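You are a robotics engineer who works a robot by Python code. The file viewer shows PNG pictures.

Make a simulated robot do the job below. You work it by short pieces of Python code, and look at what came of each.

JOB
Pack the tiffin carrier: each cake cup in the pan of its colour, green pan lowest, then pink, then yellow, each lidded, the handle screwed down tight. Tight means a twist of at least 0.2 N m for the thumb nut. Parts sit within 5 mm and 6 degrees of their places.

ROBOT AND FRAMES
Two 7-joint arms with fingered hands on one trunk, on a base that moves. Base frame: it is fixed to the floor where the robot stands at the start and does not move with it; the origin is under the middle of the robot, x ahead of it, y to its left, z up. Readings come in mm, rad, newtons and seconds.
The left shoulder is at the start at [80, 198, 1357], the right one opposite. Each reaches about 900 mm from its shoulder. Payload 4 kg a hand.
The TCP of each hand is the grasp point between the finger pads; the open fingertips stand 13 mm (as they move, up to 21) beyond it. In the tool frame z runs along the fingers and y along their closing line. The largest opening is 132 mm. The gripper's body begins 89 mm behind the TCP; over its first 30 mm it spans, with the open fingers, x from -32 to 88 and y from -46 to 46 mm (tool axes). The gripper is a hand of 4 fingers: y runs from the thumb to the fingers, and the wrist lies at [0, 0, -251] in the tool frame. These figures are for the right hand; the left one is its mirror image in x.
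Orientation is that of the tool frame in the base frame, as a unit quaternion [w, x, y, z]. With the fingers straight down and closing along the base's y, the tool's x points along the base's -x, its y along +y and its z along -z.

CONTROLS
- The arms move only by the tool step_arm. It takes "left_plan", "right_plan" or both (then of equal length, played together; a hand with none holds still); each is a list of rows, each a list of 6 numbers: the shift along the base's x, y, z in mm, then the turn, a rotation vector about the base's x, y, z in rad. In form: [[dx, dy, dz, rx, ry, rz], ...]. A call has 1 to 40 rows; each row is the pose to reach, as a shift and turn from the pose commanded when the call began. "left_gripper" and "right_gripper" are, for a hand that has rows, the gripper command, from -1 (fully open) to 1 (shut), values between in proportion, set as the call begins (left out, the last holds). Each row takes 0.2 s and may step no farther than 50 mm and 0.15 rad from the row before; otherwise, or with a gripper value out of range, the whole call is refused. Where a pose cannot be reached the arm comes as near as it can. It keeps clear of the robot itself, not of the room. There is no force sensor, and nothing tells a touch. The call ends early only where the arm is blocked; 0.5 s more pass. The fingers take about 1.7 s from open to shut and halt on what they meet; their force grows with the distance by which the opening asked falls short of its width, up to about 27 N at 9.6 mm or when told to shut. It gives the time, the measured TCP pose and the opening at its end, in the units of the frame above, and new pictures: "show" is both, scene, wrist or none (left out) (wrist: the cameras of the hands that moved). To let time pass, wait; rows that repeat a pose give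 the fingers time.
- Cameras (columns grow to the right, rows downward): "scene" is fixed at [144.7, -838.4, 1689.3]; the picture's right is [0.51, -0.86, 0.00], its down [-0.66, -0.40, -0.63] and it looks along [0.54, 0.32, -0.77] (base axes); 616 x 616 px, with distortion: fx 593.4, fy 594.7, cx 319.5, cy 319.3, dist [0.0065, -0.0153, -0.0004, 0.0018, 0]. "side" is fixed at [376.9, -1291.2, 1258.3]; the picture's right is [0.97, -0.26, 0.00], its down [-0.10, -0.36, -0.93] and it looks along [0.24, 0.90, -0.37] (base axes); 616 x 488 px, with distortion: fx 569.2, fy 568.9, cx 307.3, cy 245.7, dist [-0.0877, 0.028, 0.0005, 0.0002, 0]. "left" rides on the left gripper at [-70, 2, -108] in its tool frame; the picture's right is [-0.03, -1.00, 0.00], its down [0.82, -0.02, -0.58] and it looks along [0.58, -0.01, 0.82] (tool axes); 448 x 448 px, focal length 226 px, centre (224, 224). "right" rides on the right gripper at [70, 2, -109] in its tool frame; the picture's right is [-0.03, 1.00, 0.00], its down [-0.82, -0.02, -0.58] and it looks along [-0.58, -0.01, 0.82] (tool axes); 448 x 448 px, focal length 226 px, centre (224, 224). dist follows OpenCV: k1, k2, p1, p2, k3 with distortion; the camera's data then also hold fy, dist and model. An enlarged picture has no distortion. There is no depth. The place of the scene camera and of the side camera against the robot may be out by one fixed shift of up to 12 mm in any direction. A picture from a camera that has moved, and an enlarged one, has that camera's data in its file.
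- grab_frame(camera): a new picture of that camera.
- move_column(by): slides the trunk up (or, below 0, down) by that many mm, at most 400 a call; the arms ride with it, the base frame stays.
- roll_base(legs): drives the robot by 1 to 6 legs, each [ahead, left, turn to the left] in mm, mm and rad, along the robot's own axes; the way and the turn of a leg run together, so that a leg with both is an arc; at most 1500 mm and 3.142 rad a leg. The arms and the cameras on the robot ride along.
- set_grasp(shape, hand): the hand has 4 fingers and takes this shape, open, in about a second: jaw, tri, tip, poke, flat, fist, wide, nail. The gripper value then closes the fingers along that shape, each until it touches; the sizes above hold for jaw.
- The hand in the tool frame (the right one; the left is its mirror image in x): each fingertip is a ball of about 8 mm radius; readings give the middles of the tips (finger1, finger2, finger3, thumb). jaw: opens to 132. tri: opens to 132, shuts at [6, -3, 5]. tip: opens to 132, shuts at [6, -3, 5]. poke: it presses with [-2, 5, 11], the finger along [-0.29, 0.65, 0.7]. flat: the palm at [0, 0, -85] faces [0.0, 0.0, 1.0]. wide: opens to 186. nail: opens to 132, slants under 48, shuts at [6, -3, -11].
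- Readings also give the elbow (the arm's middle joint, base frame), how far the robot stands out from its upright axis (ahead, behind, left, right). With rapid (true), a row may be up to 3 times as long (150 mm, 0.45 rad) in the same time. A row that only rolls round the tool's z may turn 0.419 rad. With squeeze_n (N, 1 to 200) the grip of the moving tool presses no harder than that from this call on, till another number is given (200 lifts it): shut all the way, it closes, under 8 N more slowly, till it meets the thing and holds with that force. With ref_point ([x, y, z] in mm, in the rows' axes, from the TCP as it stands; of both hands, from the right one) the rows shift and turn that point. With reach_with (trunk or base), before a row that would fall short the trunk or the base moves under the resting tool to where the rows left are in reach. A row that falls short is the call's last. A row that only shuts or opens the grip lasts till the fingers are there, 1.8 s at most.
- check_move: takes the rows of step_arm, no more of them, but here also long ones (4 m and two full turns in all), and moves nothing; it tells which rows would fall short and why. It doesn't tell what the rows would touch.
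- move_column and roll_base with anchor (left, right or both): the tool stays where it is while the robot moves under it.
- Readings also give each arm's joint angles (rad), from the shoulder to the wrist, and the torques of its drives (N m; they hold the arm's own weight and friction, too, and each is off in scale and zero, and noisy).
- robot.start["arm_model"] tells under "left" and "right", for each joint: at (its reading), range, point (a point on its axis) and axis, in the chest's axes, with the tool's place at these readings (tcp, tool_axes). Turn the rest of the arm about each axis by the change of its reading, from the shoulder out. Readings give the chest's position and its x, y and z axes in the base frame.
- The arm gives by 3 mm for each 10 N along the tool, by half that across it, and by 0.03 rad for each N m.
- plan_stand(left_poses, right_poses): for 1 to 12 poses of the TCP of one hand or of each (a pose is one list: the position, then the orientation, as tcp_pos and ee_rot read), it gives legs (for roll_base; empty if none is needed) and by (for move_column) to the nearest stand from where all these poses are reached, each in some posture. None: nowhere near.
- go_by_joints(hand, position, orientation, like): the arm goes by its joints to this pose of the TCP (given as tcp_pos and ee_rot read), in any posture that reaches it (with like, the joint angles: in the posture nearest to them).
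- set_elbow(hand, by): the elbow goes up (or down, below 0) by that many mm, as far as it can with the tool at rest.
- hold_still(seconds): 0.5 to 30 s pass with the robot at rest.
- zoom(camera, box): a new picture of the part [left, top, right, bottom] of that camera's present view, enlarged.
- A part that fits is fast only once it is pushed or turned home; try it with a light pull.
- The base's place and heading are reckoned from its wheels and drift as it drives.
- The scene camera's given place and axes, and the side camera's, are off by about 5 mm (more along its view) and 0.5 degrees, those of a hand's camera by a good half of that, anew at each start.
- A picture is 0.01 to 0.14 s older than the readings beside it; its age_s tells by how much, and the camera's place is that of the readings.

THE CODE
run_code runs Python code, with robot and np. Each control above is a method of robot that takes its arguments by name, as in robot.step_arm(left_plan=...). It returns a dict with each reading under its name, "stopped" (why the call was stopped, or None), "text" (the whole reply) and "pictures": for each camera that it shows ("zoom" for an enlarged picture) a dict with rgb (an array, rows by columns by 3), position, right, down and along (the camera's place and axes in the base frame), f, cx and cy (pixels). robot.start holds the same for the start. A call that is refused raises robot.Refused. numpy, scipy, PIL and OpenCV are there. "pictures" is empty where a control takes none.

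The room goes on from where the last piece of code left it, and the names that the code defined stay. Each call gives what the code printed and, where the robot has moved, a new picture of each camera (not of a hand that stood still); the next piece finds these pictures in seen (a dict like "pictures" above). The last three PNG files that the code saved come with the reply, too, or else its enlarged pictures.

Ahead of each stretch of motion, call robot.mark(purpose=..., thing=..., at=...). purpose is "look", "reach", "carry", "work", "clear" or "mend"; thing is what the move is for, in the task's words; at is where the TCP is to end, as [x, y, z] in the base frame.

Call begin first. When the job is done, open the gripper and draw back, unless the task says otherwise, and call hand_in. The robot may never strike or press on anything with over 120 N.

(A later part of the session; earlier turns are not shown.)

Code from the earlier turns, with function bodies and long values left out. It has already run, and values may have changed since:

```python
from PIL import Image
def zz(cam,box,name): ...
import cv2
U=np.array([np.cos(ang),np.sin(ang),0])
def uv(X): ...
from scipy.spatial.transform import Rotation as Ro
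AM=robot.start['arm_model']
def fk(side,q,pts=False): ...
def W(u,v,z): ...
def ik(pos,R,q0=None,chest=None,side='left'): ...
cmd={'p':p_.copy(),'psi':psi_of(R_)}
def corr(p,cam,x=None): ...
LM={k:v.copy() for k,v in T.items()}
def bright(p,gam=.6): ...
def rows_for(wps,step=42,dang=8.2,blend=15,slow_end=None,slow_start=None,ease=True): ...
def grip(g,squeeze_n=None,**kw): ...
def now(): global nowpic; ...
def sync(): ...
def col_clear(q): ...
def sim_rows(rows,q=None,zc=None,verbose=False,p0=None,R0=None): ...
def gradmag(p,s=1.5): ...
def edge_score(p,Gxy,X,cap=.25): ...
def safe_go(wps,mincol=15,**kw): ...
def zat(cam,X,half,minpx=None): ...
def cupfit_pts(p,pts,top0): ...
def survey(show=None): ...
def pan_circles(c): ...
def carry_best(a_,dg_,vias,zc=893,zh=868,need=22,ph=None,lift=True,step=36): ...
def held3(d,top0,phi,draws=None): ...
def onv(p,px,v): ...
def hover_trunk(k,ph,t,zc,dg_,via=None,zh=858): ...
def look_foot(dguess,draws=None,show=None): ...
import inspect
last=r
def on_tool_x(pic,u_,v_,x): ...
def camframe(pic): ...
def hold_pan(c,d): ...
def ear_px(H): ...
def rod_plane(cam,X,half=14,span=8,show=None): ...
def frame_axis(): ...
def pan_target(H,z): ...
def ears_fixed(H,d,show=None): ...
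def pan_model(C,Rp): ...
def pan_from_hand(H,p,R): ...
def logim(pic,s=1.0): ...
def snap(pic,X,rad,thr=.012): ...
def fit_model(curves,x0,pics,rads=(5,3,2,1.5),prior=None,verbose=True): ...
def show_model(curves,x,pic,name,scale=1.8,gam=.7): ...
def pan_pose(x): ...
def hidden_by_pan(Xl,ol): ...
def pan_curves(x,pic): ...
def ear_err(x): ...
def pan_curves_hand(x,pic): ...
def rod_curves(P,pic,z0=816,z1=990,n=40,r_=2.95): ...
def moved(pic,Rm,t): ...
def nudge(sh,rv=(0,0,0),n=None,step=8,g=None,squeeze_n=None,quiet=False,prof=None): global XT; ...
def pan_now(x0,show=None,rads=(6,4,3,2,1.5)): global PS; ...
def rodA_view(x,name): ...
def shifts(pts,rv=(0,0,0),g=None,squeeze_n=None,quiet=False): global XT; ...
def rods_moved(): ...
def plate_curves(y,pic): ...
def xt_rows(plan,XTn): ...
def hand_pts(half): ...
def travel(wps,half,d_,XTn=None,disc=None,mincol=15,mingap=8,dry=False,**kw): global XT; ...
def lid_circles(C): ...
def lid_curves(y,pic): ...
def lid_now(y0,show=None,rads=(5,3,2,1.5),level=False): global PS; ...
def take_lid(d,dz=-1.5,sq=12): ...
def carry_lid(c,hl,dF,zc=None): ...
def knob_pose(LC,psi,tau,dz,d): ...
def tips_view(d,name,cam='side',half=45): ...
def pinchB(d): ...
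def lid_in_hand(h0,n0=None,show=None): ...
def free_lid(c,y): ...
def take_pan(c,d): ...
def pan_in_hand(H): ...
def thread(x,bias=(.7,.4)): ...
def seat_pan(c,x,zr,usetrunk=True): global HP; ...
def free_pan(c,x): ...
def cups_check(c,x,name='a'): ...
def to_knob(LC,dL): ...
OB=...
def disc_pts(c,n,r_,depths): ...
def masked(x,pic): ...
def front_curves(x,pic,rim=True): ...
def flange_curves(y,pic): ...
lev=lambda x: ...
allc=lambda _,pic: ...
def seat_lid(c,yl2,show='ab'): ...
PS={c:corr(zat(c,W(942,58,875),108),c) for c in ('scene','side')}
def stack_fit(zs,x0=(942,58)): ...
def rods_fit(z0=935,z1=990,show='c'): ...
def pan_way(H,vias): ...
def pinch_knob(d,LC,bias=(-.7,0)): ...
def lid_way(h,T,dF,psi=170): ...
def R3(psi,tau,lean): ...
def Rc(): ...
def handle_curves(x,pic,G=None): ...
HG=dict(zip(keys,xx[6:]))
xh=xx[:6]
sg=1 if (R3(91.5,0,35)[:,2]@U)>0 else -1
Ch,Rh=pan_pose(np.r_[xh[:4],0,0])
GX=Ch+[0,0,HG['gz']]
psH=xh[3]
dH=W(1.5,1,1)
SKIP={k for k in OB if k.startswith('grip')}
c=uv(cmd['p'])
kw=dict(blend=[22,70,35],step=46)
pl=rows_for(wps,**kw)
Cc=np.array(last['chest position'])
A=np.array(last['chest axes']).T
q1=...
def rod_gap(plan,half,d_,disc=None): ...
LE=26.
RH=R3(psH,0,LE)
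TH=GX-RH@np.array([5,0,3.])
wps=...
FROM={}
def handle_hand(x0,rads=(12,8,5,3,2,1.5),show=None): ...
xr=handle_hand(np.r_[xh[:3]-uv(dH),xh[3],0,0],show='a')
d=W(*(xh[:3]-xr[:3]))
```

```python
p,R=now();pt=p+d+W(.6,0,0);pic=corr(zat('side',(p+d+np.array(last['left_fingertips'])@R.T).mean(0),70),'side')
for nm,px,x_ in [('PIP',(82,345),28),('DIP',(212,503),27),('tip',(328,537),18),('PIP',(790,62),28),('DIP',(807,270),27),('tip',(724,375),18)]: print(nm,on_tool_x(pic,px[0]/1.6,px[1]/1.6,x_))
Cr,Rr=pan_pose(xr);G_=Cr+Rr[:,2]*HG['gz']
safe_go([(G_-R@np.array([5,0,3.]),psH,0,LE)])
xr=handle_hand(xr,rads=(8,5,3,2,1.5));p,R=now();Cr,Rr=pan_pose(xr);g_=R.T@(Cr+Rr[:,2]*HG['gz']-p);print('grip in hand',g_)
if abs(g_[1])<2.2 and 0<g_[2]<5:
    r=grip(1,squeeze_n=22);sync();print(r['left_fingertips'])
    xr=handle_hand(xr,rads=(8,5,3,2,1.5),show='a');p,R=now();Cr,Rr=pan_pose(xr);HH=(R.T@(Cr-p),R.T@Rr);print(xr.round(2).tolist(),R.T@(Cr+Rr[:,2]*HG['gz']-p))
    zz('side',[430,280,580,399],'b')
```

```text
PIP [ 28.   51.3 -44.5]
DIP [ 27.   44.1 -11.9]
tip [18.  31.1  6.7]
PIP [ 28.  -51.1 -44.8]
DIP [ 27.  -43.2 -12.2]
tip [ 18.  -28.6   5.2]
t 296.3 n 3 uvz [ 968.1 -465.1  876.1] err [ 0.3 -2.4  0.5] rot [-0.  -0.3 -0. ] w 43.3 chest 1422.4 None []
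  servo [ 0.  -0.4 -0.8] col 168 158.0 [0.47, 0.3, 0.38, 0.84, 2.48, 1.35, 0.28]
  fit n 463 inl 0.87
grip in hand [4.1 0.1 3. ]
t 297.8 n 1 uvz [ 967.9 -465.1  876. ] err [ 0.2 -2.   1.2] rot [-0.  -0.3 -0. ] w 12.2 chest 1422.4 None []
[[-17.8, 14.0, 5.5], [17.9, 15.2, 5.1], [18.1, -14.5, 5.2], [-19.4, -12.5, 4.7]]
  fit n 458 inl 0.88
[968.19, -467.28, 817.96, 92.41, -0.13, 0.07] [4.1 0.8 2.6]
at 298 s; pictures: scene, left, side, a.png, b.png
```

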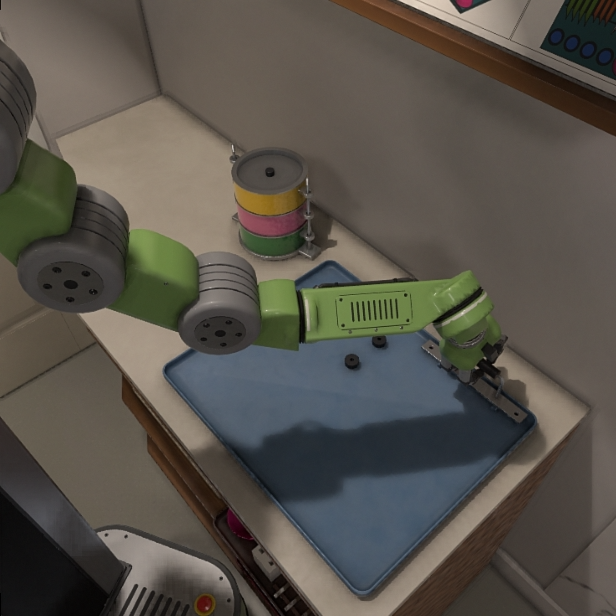

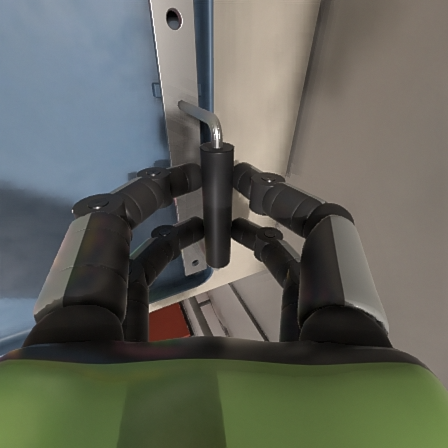

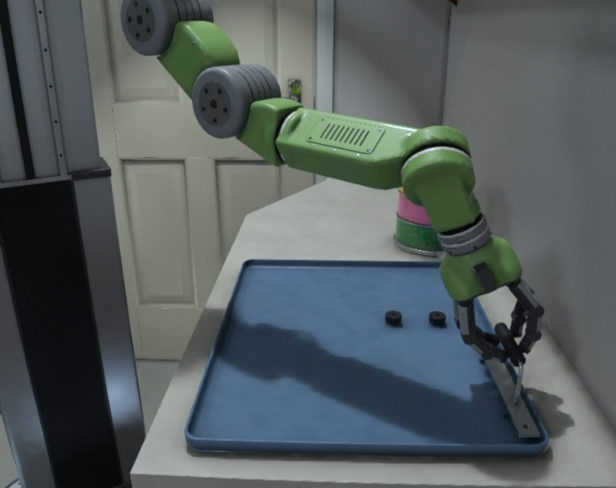

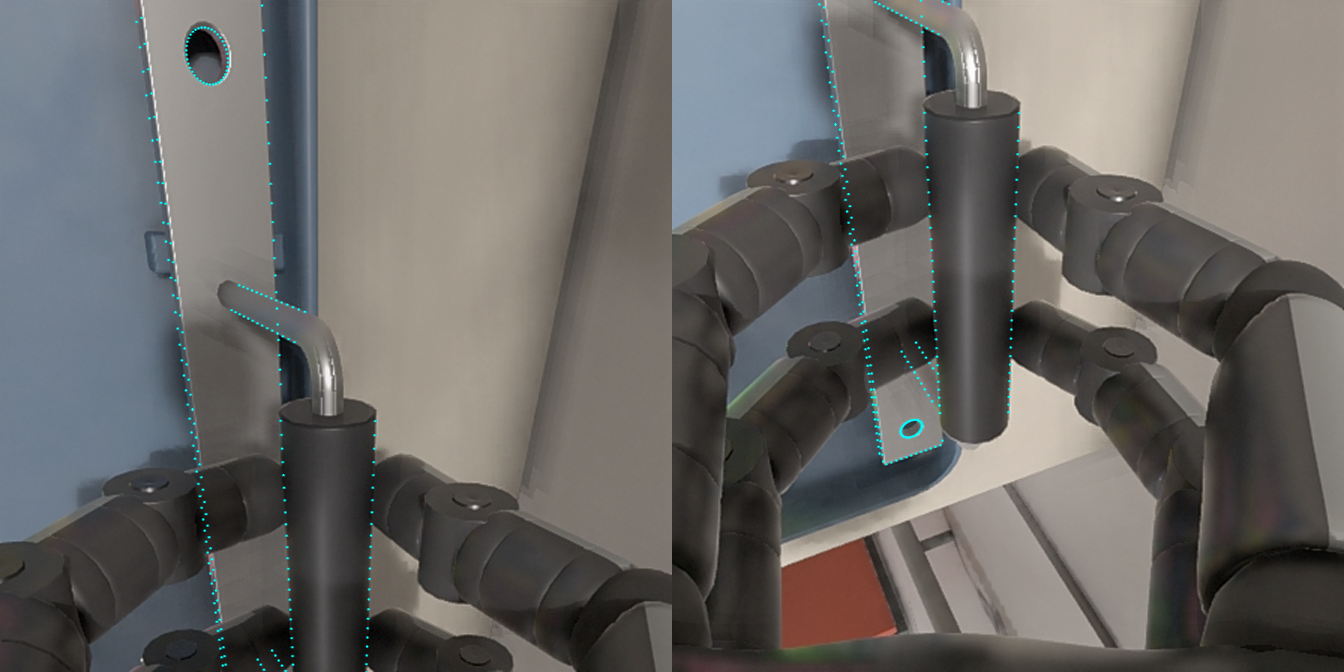

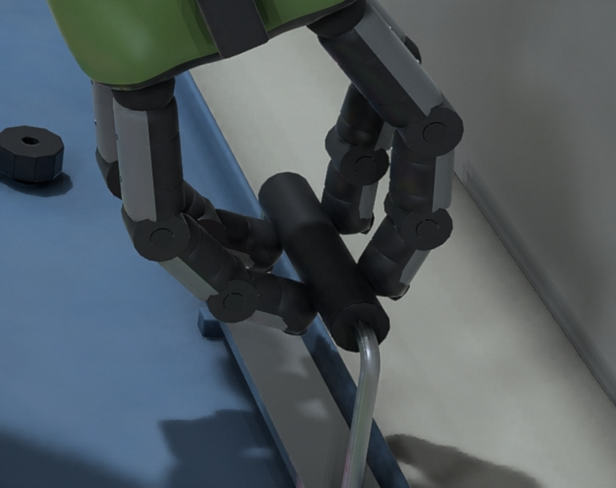

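```python
def handle_in_hand(HH,show=None):
    p,R=now();C=p+R@HH[0];Rp=R@HH[1]
    x0=np.r_[uv(C),np.degrees(np.arctan2(*uv(Rp[:,0])[[1,0]])),np.degrees(-uv(Rp[:,2])[1]),np.degrees(uv(Rp[:,2])[0])]
    x=handle_hand(x0,rads=(8,5,3,2,1.5),show=show);Cr,Rr=pan_pose(x);print('  handle in hand, change',(x-x0).round(2).tolist(),'tilt',x[4:].round(2));return (R.T@(Cr-p),R.T@Rr),x-x0,x
FC=(LM['rodA_top']+LM['rodB_top'])/2
robot.mark(purpose='carry',thing='handle',at=W(*uv(FC)[:2],1034).round().tolist())
r=safe_go([(cmd['p']+[0,0,14],psH,0,LE)],slow_start=(10,6))
HH,ch,xr=handle_in_hand(HH)
psF=psH+frame_axis()-xr[3];dFh=W(-3,-6.5,-1.5)
Pt=W(*uv(FC)[:2],1006.5)-R3(psF,0,LE)@HH[0]-dFh;t=uv(Pt);c=uv(cmd['p']);print(t,psF)
wps=[(W(c[0]-3,c[1]+6,c[2]+50),psH,0,LE),(W(945,-290,t[2]+14),psH+4,0,LE),(W(t[0]+3,t[1]-25,t[2]+12),psF,0,LE),(Pt,psF,0,LE)]
bar=np.array([(*(HH[0]+HH[1]@[a,b,-4.3]),0) for a in np.linspace(-106,106,54) for b in (-12,-6,0,6,12)])
kw=dict(disc=bar,blend=[35,70,12],step=42,slow_end=(20,9))
travel(wps,14,W(-3,-5,-1.5),dry=True,**kw)
```

```text
t 298.8 n 3 uvz [ 966.6 -464.8  890.2] err [-1.  -1.7  1.5] rot [-0.  -0.3 -0. ] w 12.2 chest 1422.4 None []
  servo [ 0.5 -0.6  1.9] col 164 165.0 [0.47, 0.27, 0.42, 0.88, 2.47, 1.4, 0.25]
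  fit n 450 inl 0.83
  handle in hand, change [-0.01, -0.09, 1.21, 0.59, -0.09, -0.79] tilt [-0.1 -0.8]
[ 943.8   69.  1063.5] 102.39397872994056
  rows 20 {'col': 73.0, 'err': 0.0, 'speed': 0.55, 'q6': 2.09, 'elbow': 1156.0} rod gap ((7.2, 'rodA_top', 19), 71.5, [(8.2, 'rodB_top', 19), (28.2, 'stack', 19)]) every row is in reach
at 299 s; pictures: scene, left, side, 3088_zoom.png, 3089_zoom.png
```

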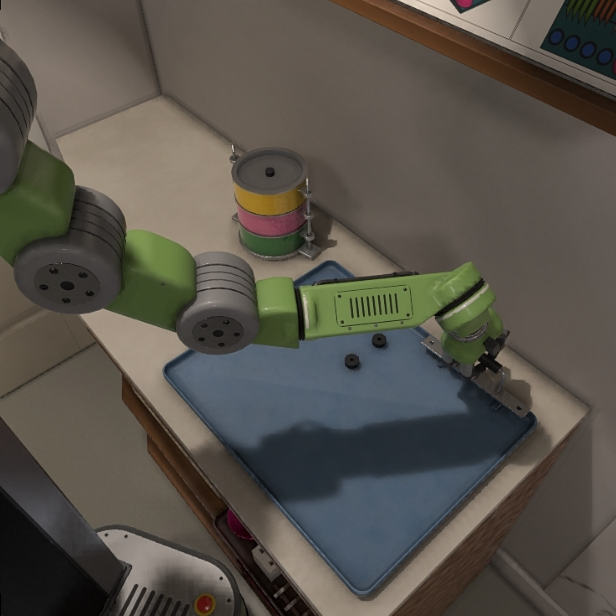

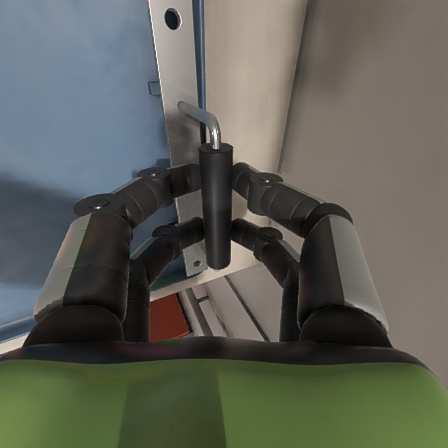

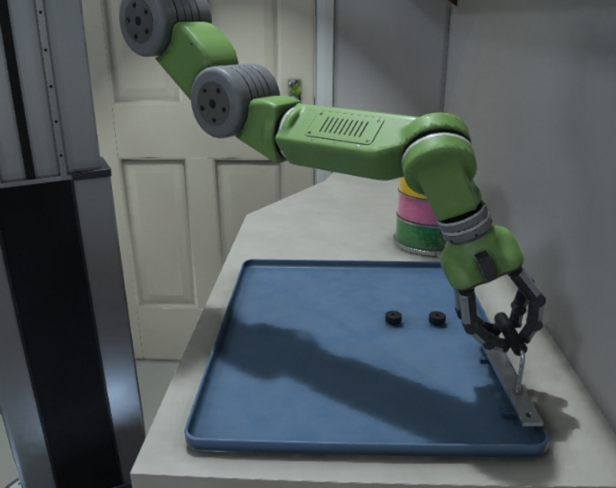

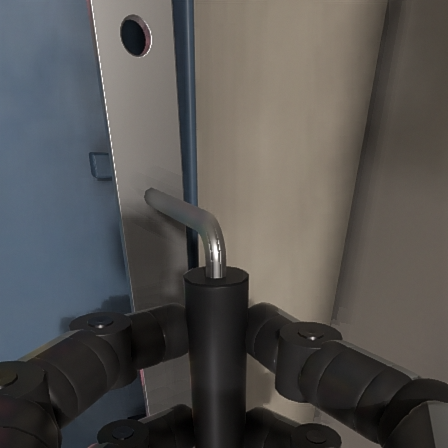

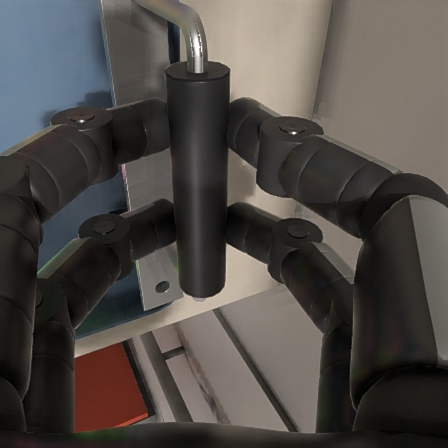

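```python
travel(wps,14,W(-3,-5,-1.5),mingap=6,**kw);print(last['left_fingertips'])
HH,ch,xr=handle_in_hand(HH,'c')
def hole_err(x):
    C,Rp=pan_pose(x);return np.array([uv(C+Rp@[s*92.3,0,-4.3]-LM[k]) for s,k in ((1,'rodA_top'),(-1,'rodB_top'))])
def handle_now(x0,show='ab',rads=(12,9,6,4,3,2,1.5)):
    global PS
    PS={c:corr(zat(c,W(*x0[:3])+[0,0,15],h_),c) for c,h_ in (('scene',100),('side',80))}
    x=fit_model(handle_curves,x0,list(PS.values()),rads=rads);print('  handle',x.round(2).tolist(),'holes less rods',hole_err(x).round(1).tolist())
    if show:
        for c,n in zip(('scene','side'),show): show_model(handle_curves,x,PS[c],n,1.6)
    return x
x=handle_now(np.r_[xr[:3]+uv(dFh),xr[3:]]);print(x-xr)
```

```text
rows 20 {'col': 73.0, 'err': 0.0, 'speed': 0.55, 'q6': 2.09, 'elbow': 1156.0} rod gap ((7.2, 'rodA_top', 19), 71.5, [(8.2, 'rodB_top', 19), (28.2, 'stack', 19)]) every row is in reach
t 303.7 n 20 uvz [ 943.9   67.  1063.7] err [ 0.1 -1.9  0.2] rot [ 0.1 -0.6 -0.1] w 12.4 chest 1422.7 None []
  servo [-0.9  0.7 -1.5] col 112 [1.61, 0.09, 0.85, 1.09, 2.67, 1.94, -0.95]
[[-18.5, 15.4, 3.7], [17.1, 14.5, 5.4], [18.4, -13.1, 4.4], [-17.7, -12.4, 4.8]]
  fit n 452 inl 0.78
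  handle in hand, change [0.24, 0.28, 0.58, -0.35, 0.48, -0.46] tilt [ 0.4 -1.3]
  fit n 769 inl 0.81
  handle [943.06, 56.94, 1003.77, 103.55, 0.04, -1.01] holes less rods [[1.8, -0.9, 4.8], [0.9, -1.6, 5.5]]
[-1.5 -8.9 -3.4  0.2 -0.3  0.3]
at 304 s; pictures: scene, left, side, c.png, a.png, b.png
```

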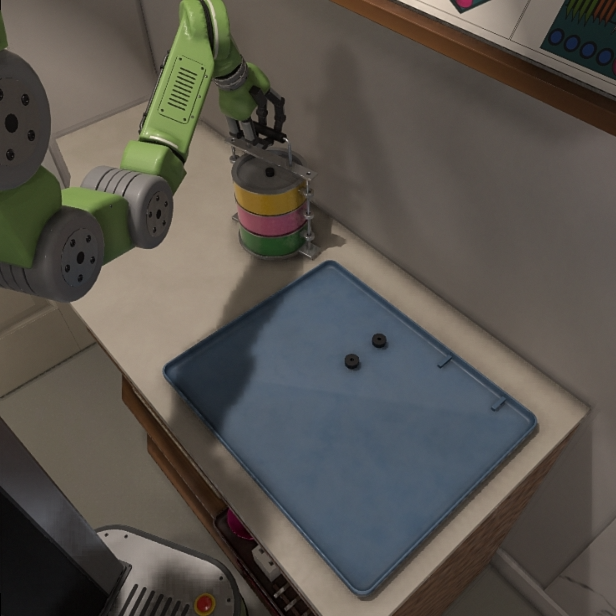

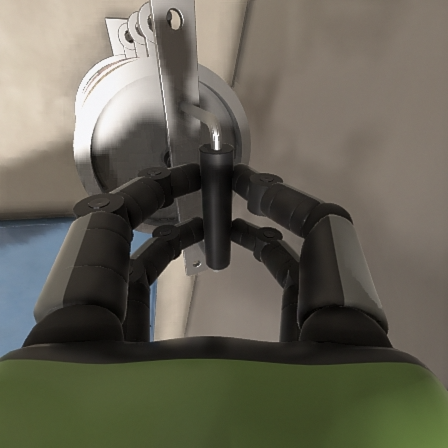

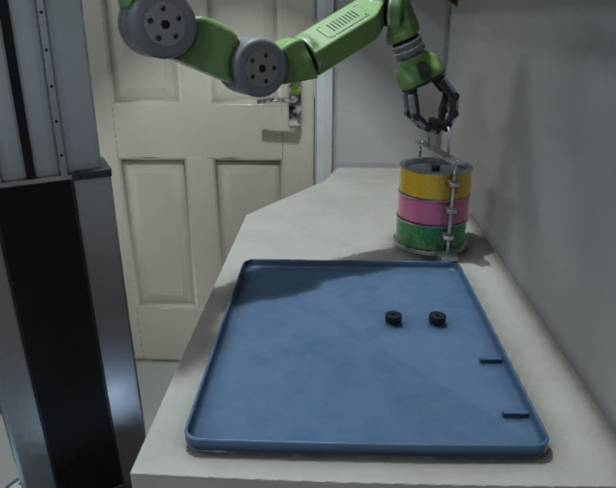

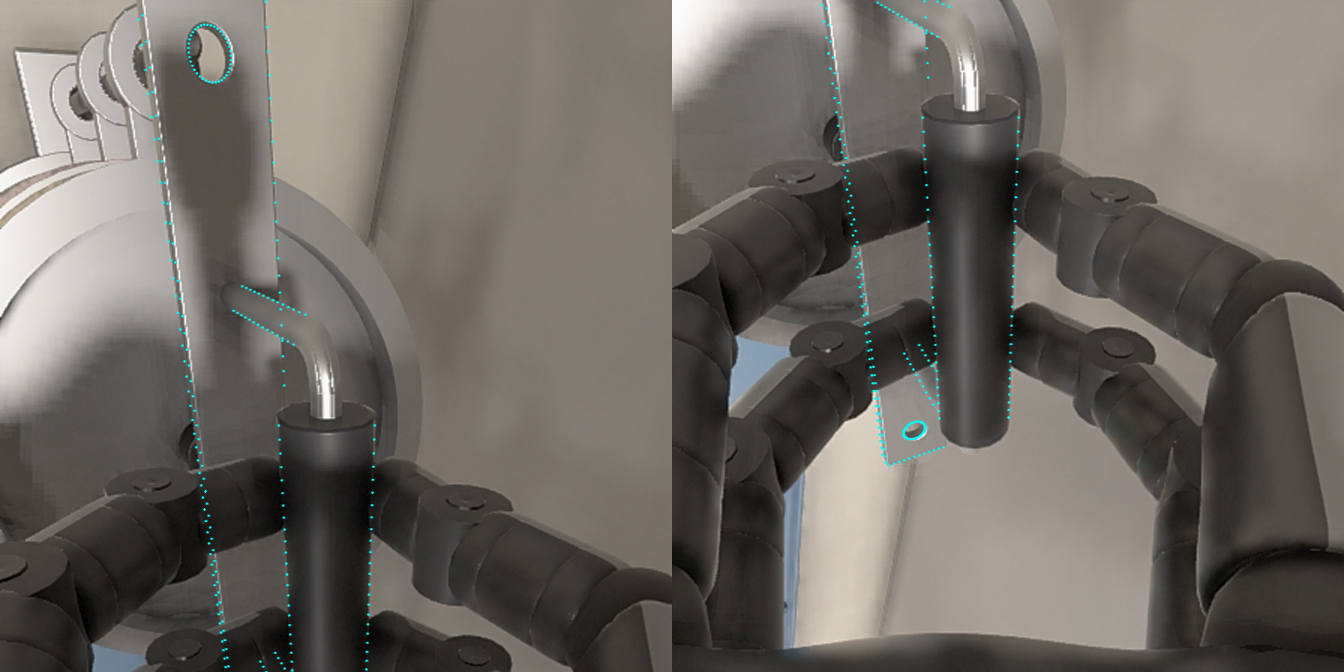

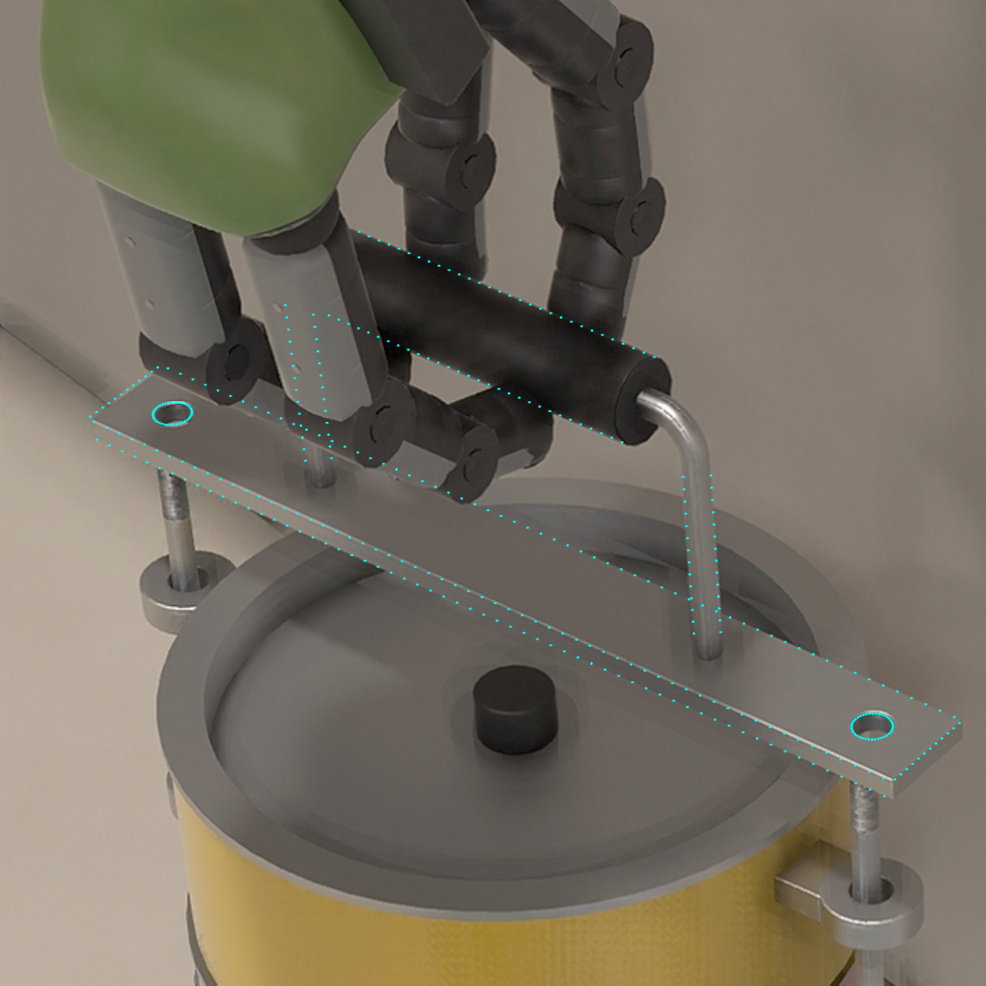

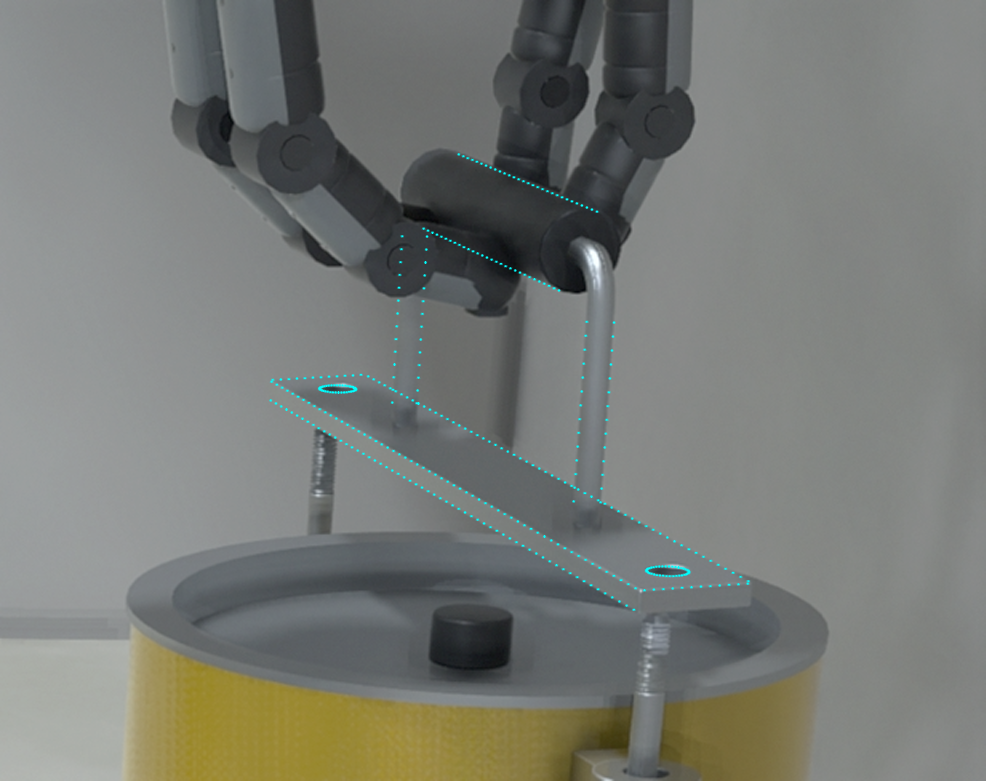

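```python
m=hole_err(x).mean(0);rv=np.array([-x[4],-x[5],frame_axis()-x[3]]);p,R=now()
arm=uv(R@HH[0]);s=-m-np.cross(np.radians(rv),arm);dz=-(m[2]+6.5)
shifts([(s[0]-.3,s[1],dz*f) for f in (.08,.22,.42,.7,1)],rv)
x=handle_now(np.r_[uv(FC)[:2],x[2]+dz,frame_axis(),0,0],rads=(7,5,3,2,1.5));HH,ch,xr=handle_in_hand(HH,'c')
```

```text
t 305.0 n 5 uvz [ 942.2   69.4 1051.4] err [ 0.  -1.5  1. ] rot [-0.1  0.7  0.2] w 12.4 chest 1422.7 None []
  servo [ 0.7 -1.6  0.6] [0.76, 14.28, 13.03, 8.42, 0.21, -0.37, 0.08]
  fit n 757 inl 0.77
  handle [940.51, 55.27, 994.16, 104.05, -0.09, 0.11] holes less rods [[-1.6, -2.8, -4.5], [-1.0, -3.1, -4.4]]
  fit n 453 inl 0.81
  handle in hand, change [0.06, -0.05, -0.17, -0.05, -0.05, -0.03] tilt [ 0.2 -0.2]
at 305 s; pictures: scene, left, side, a.png, b.png, c.png
```

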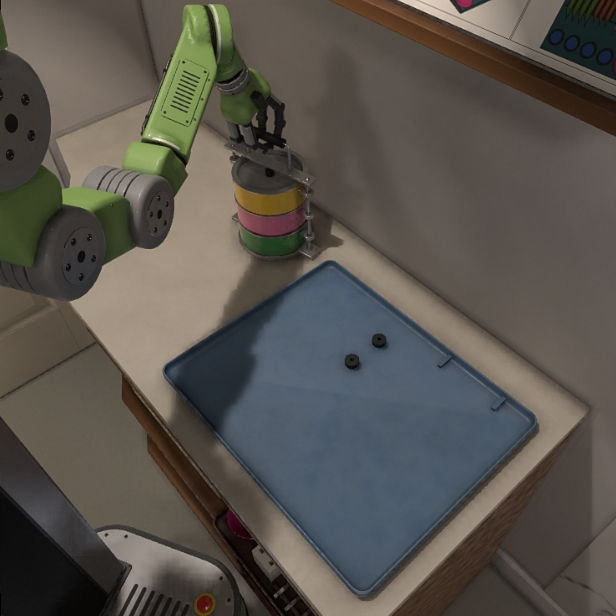

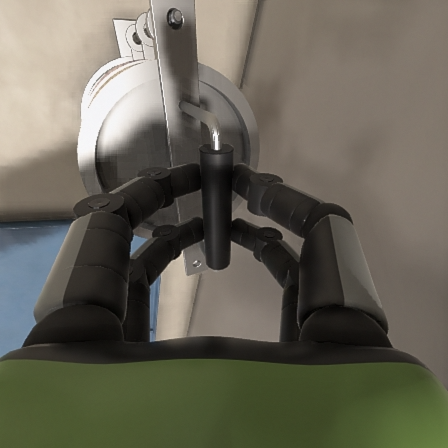

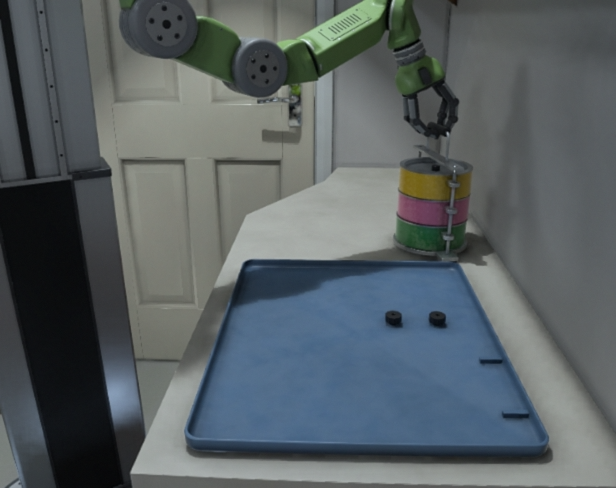

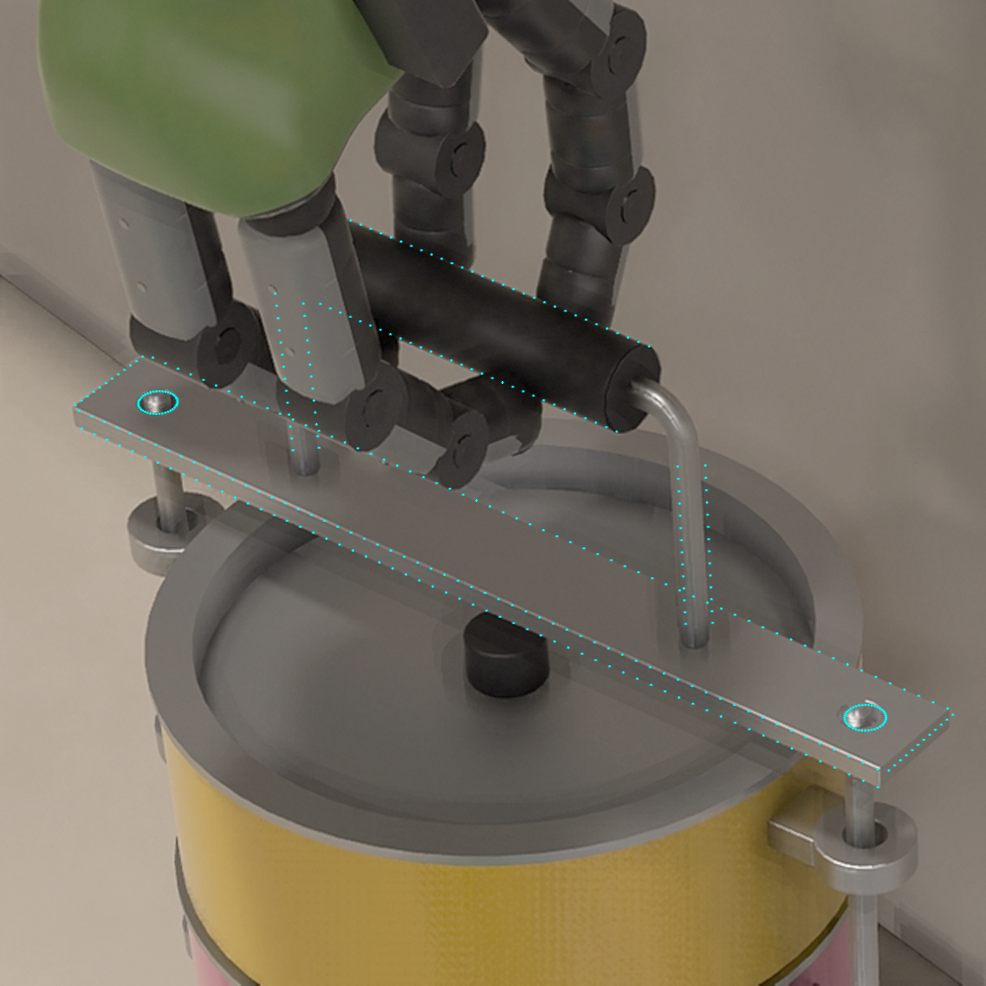

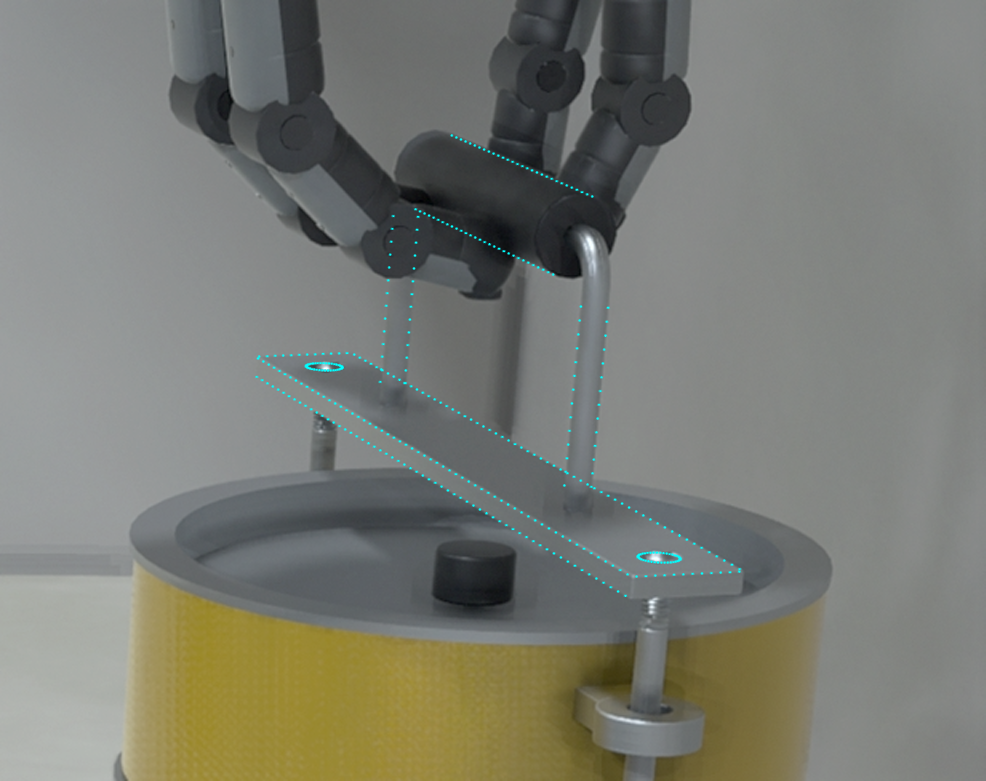

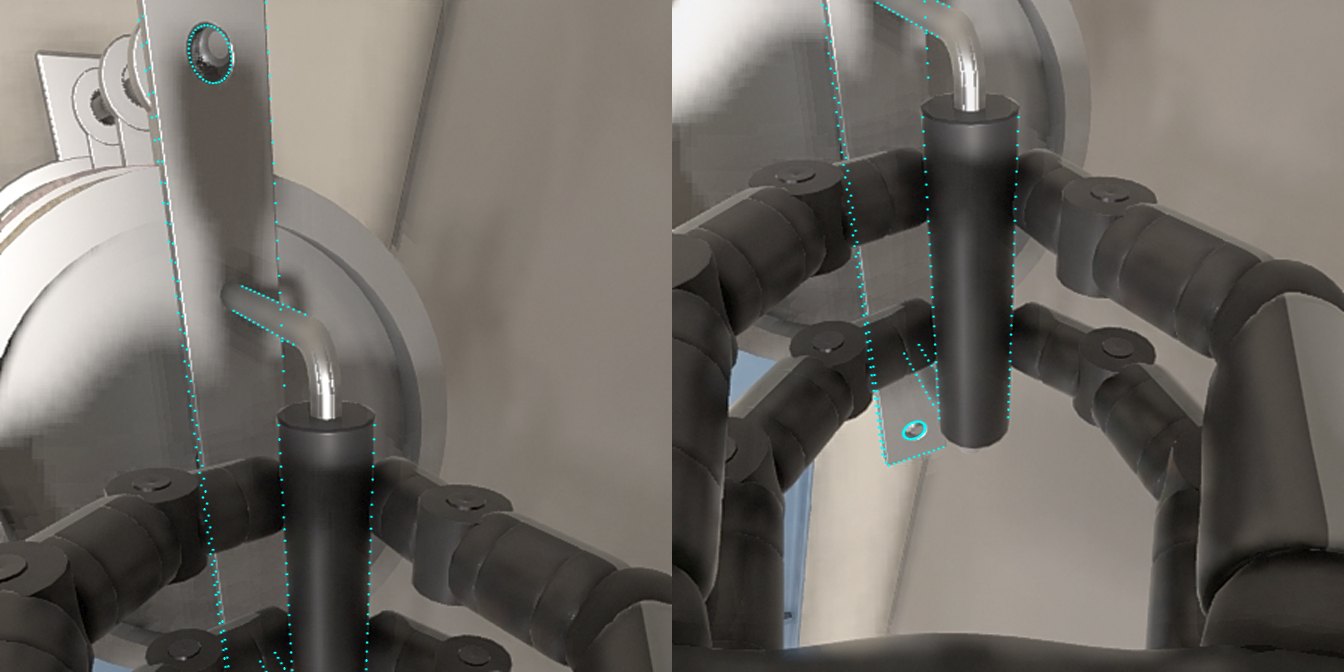

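```python
shifts([(.4,.7,z) for z in (-4.5,-9.5,-13.5,-16,-17.3)])
x=handle_now(np.r_[uv(FC)[:2],977.5,frame_axis(),0,0],rads=(5,3,2,1.5));HH,ch,xr=handle_in_hand(HH,'c')
```

```text
t 306.4 n 5 uvz [ 943.6   68.1 1036.6] err [ 0.3 -2.   2.9] rot [0.  0.6 0.1] w 12.4 chest 1424.2 None []
  servo [ 0.3 -0.4  1.6] [1.1, 11.92, 10.54, 6.75, -0.07, 0.12, -0.02]
  fit n 780 inl 0.79
  handle [941.48, 57.18, 978.24, 103.91, -0.18, 0.07] holes less rods [[-0.4, -0.8, -20.6], [-0.2, -1.3, -20.1]]
  fit n 452 inl 0.79
  handle in hand, change [-0.0, -0.03, 0.2, 0.09, -0.08, -0.03] tilt [ 0.2 -0.3]
at 306 s; pictures: scene, left, side, a.png, b.png, c.png
```

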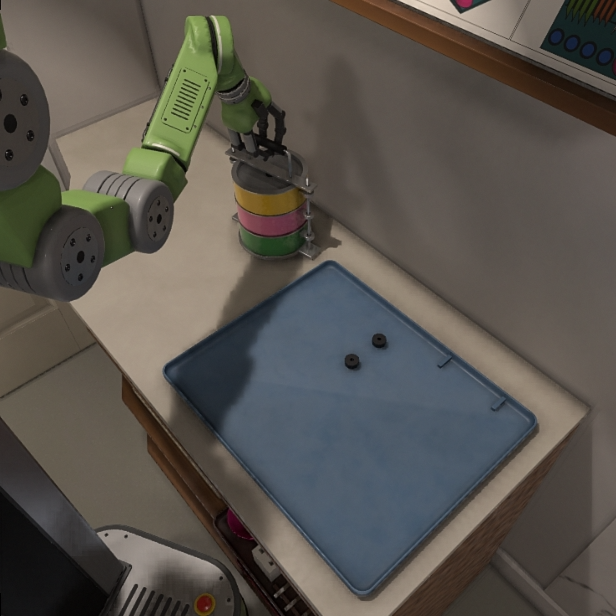

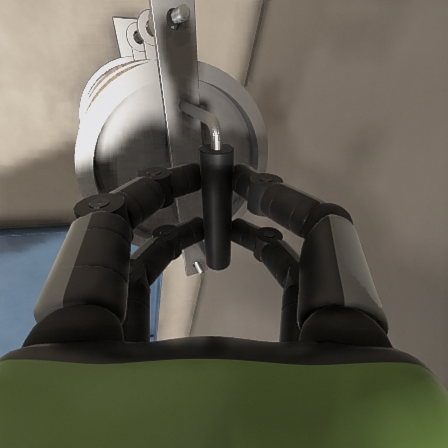

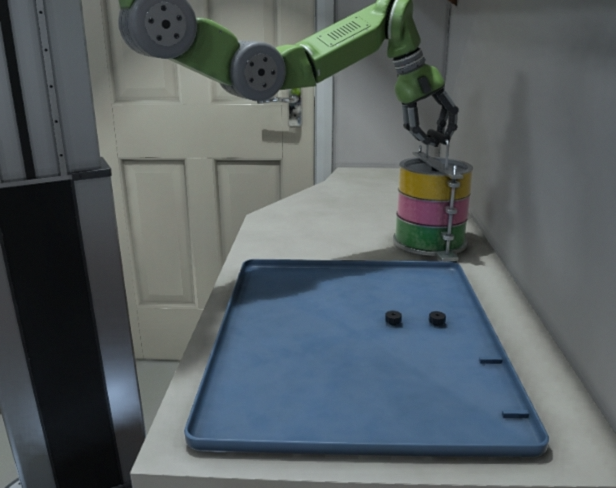

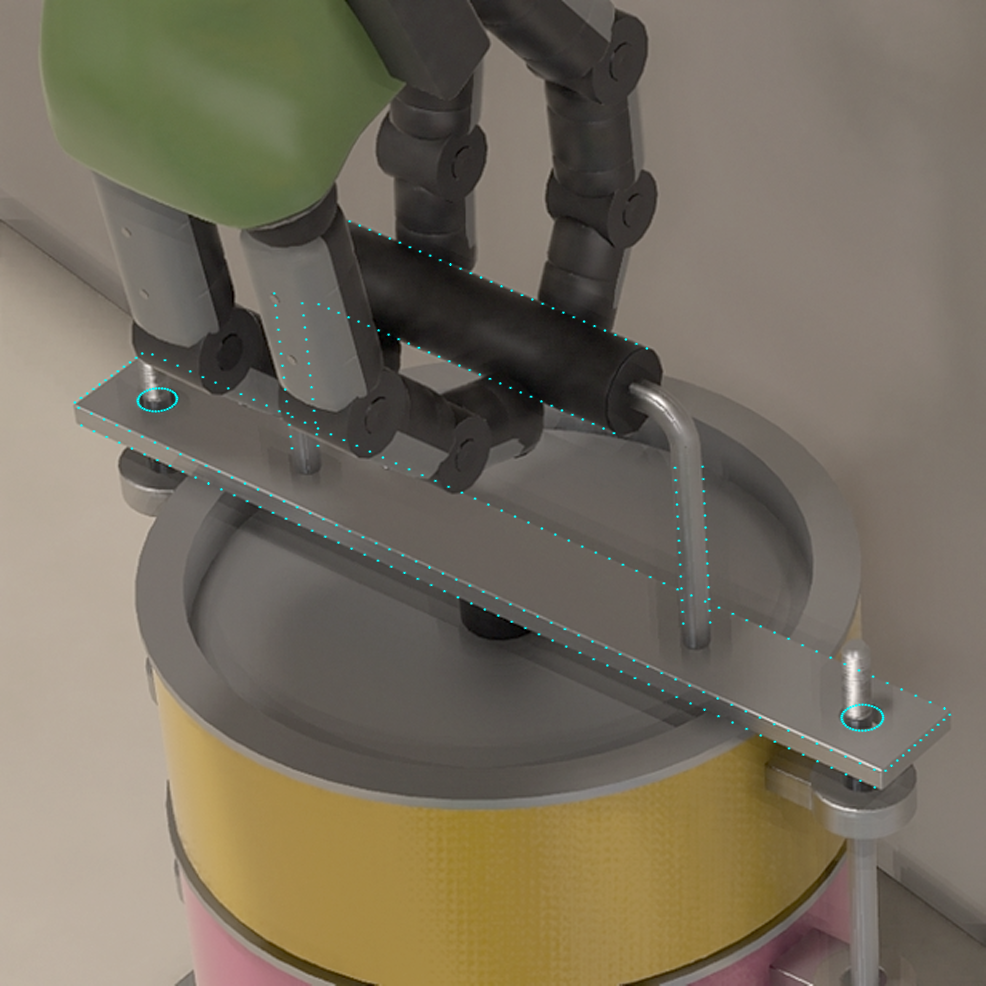

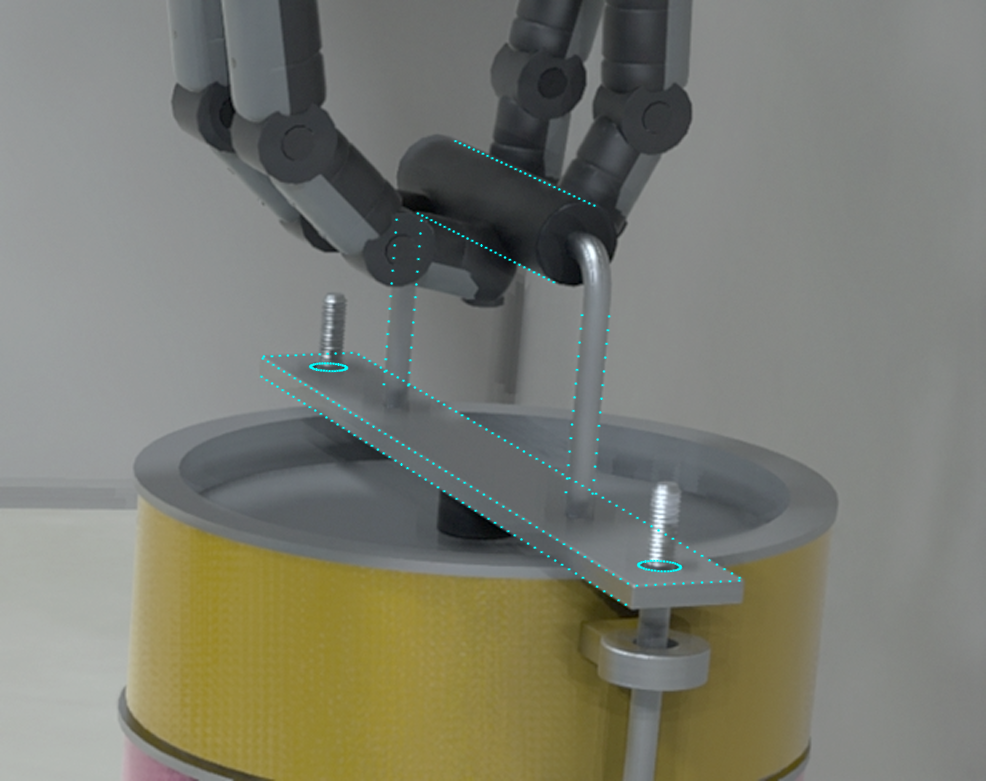

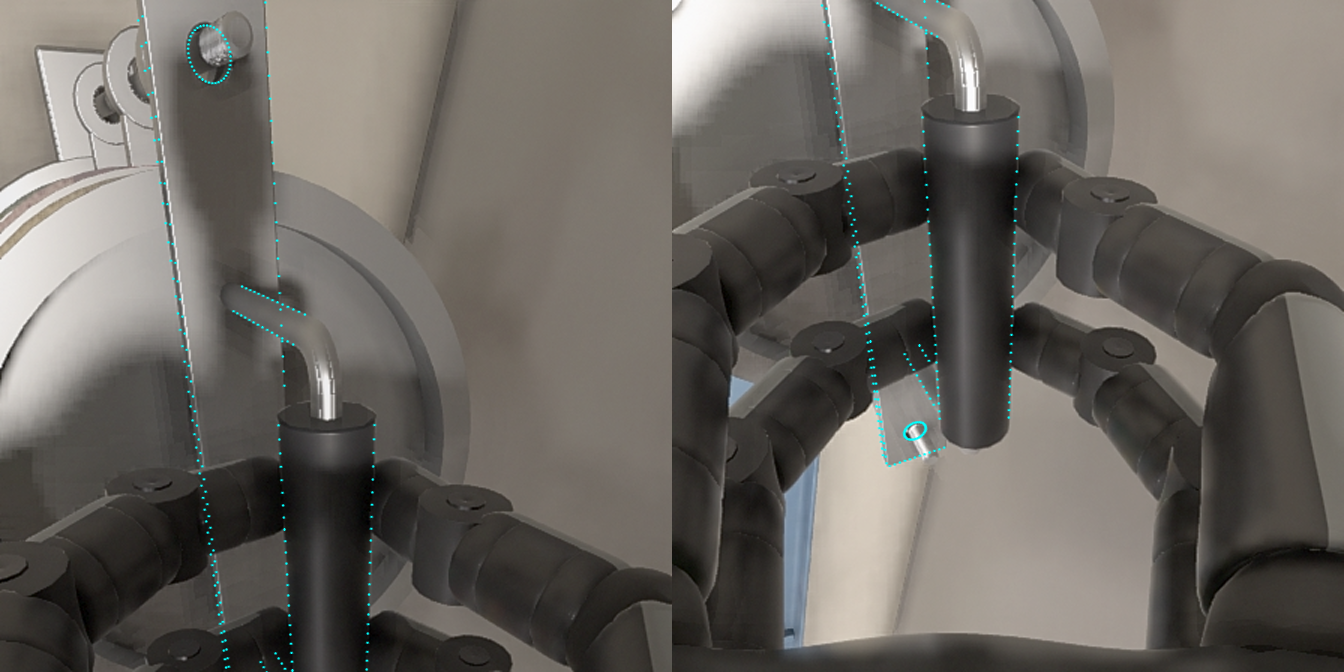

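```python
robot.mark(purpose='clear',thing='handle',at=(cmd['p']-Rc()[:,2]*40).round().tolist())
r=grip(1-44/93);sync();print(r['left_fingertips'])
XH=handle_now(x,show=None,rads=(4,3,2,1.5))
NG=dict(R=14.,h=15.,hr=3.)
def nut_curves(x,pic,G=None):
    """x: u,v,z of the top's centre, heading of a flat's normal, tilts"""
    G=G or NG;C,Rp=pan_pose(x);ol=Rp.T@(pic['position']-C);out=[];a=np.radians(np.arange(11)*36-18);P=np.c_[G['R']*np.cos(a),G['R']*np.sin(a),0*a];dn=np.array([0,0,-G['h']])
    face=[ol[:2]@np.array([np.cos(t),np.sin(t)])>G['R']*.951 for t in np.radians(np.arange(10)*36)]
    for i in range(10):
        e=np.linspace(P[i],P[i+1],9)[1:-1]
        out.append((e,np.full(7,not face[i])));out.append((e+dn,np.full(7,face[i])))
        out.append((P[i]+np.linspace(.12,.88,8)[:,None]*dn,np.full(8,face[i]!=face[i-1])))
    th=np.linspace(0,2*np.pi,24,endpoint=False);out.append((G['hr']*np.c_[np.cos(th),np.sin(th),0*th],np.ones(24,bool)))
    return [(C+X@Rp.T,v) for X,v in out]
NUT={};ims=[]
for k in ('nut1','nut2'):
    pics=[corr(zat(c,LM[k]-[0,0,6],24),c) for c in ('scene','side')];best=None
    G=[gradmag(q) for q in pics]
    sc=[np.mean([edge_score(q,g_,X) for q,g_ in zip(pics,G) for X,v in nut_curves(np.r_[uv(LM[k]),a,0,0],q) if v.all()]) for a in range(36)];a0=int(np.argmax(sc))
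    xx=fit_model(lambda x,pic:nut_curves(np.r_[x[:4],0,0],pic,dict(R=x[4],h=x[5],hr=x[6])),np.r_[uv(LM[k]),a0,14,15,3],pics,rads=(6,4,2.5,1.5));print(k,xx.round(2).tolist());NUT[k]=xx
    ims+=[show_model(lambda x,pic:nut_curves(np.r_[x[:4],0,0],pic,dict(R=x[4],h=x[5],hr=x[6])),xx,q,None,2,.5) for q in pics]
Image.fromarray(np.hstack([im[im.shape[0]//2-200:im.shape[0]//2+200,im.shape[1]//2-190:im.shape[1]//2+190] for im in ims])).save('a.png')
now();pic=zz('left',[160,0,200,40],'b')
pic=corr(zat('side',LM['rodB_top']-[0,0,8],10),'side');im=bright(pic,.8)['rgb'];h,w=im.shape[:2];Image.fromarray(cv2.resize(im[h//2-50:h//2+50,w//2-50:w//2+50],None,fx=7,fy=7,interpolation=cv2.INTER_CUBIC)).save('c.png')
```

```text
t 307.8 n 1 uvz [ 942.9   68.3 1034.6] err [-0.7 -1.4 -0.8] rot [0.1 0.8 0.1] w 43.9 chest 1424.1 None []
[[-17.6, 29.6, 4.8], [18.5, 30.3, 5.1], [18.2, -29.4, 4.5], [-17.8, -30.2, 4.5]]
  fit n 755 inl 0.78
  handle [941.1, 57.47, 978.15, 103.9, -0.22, 0.41] holes less rods [[-0.8, -0.6, -20.6], [-0.6, -1.0, -20.3]]
  fit n 219 inl 0.85
nut1 [904.8, -301.54, 822.3, 37.75, 13.19, 14.56, 3.14]
  fit n 220 inl 0.82
nut2 [836.22, -303.19, 822.18, 36.88, 13.0, 16.04, 3.22]
at 308 s; pictures: scene, left, side, a.png, b.png, c.png
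```

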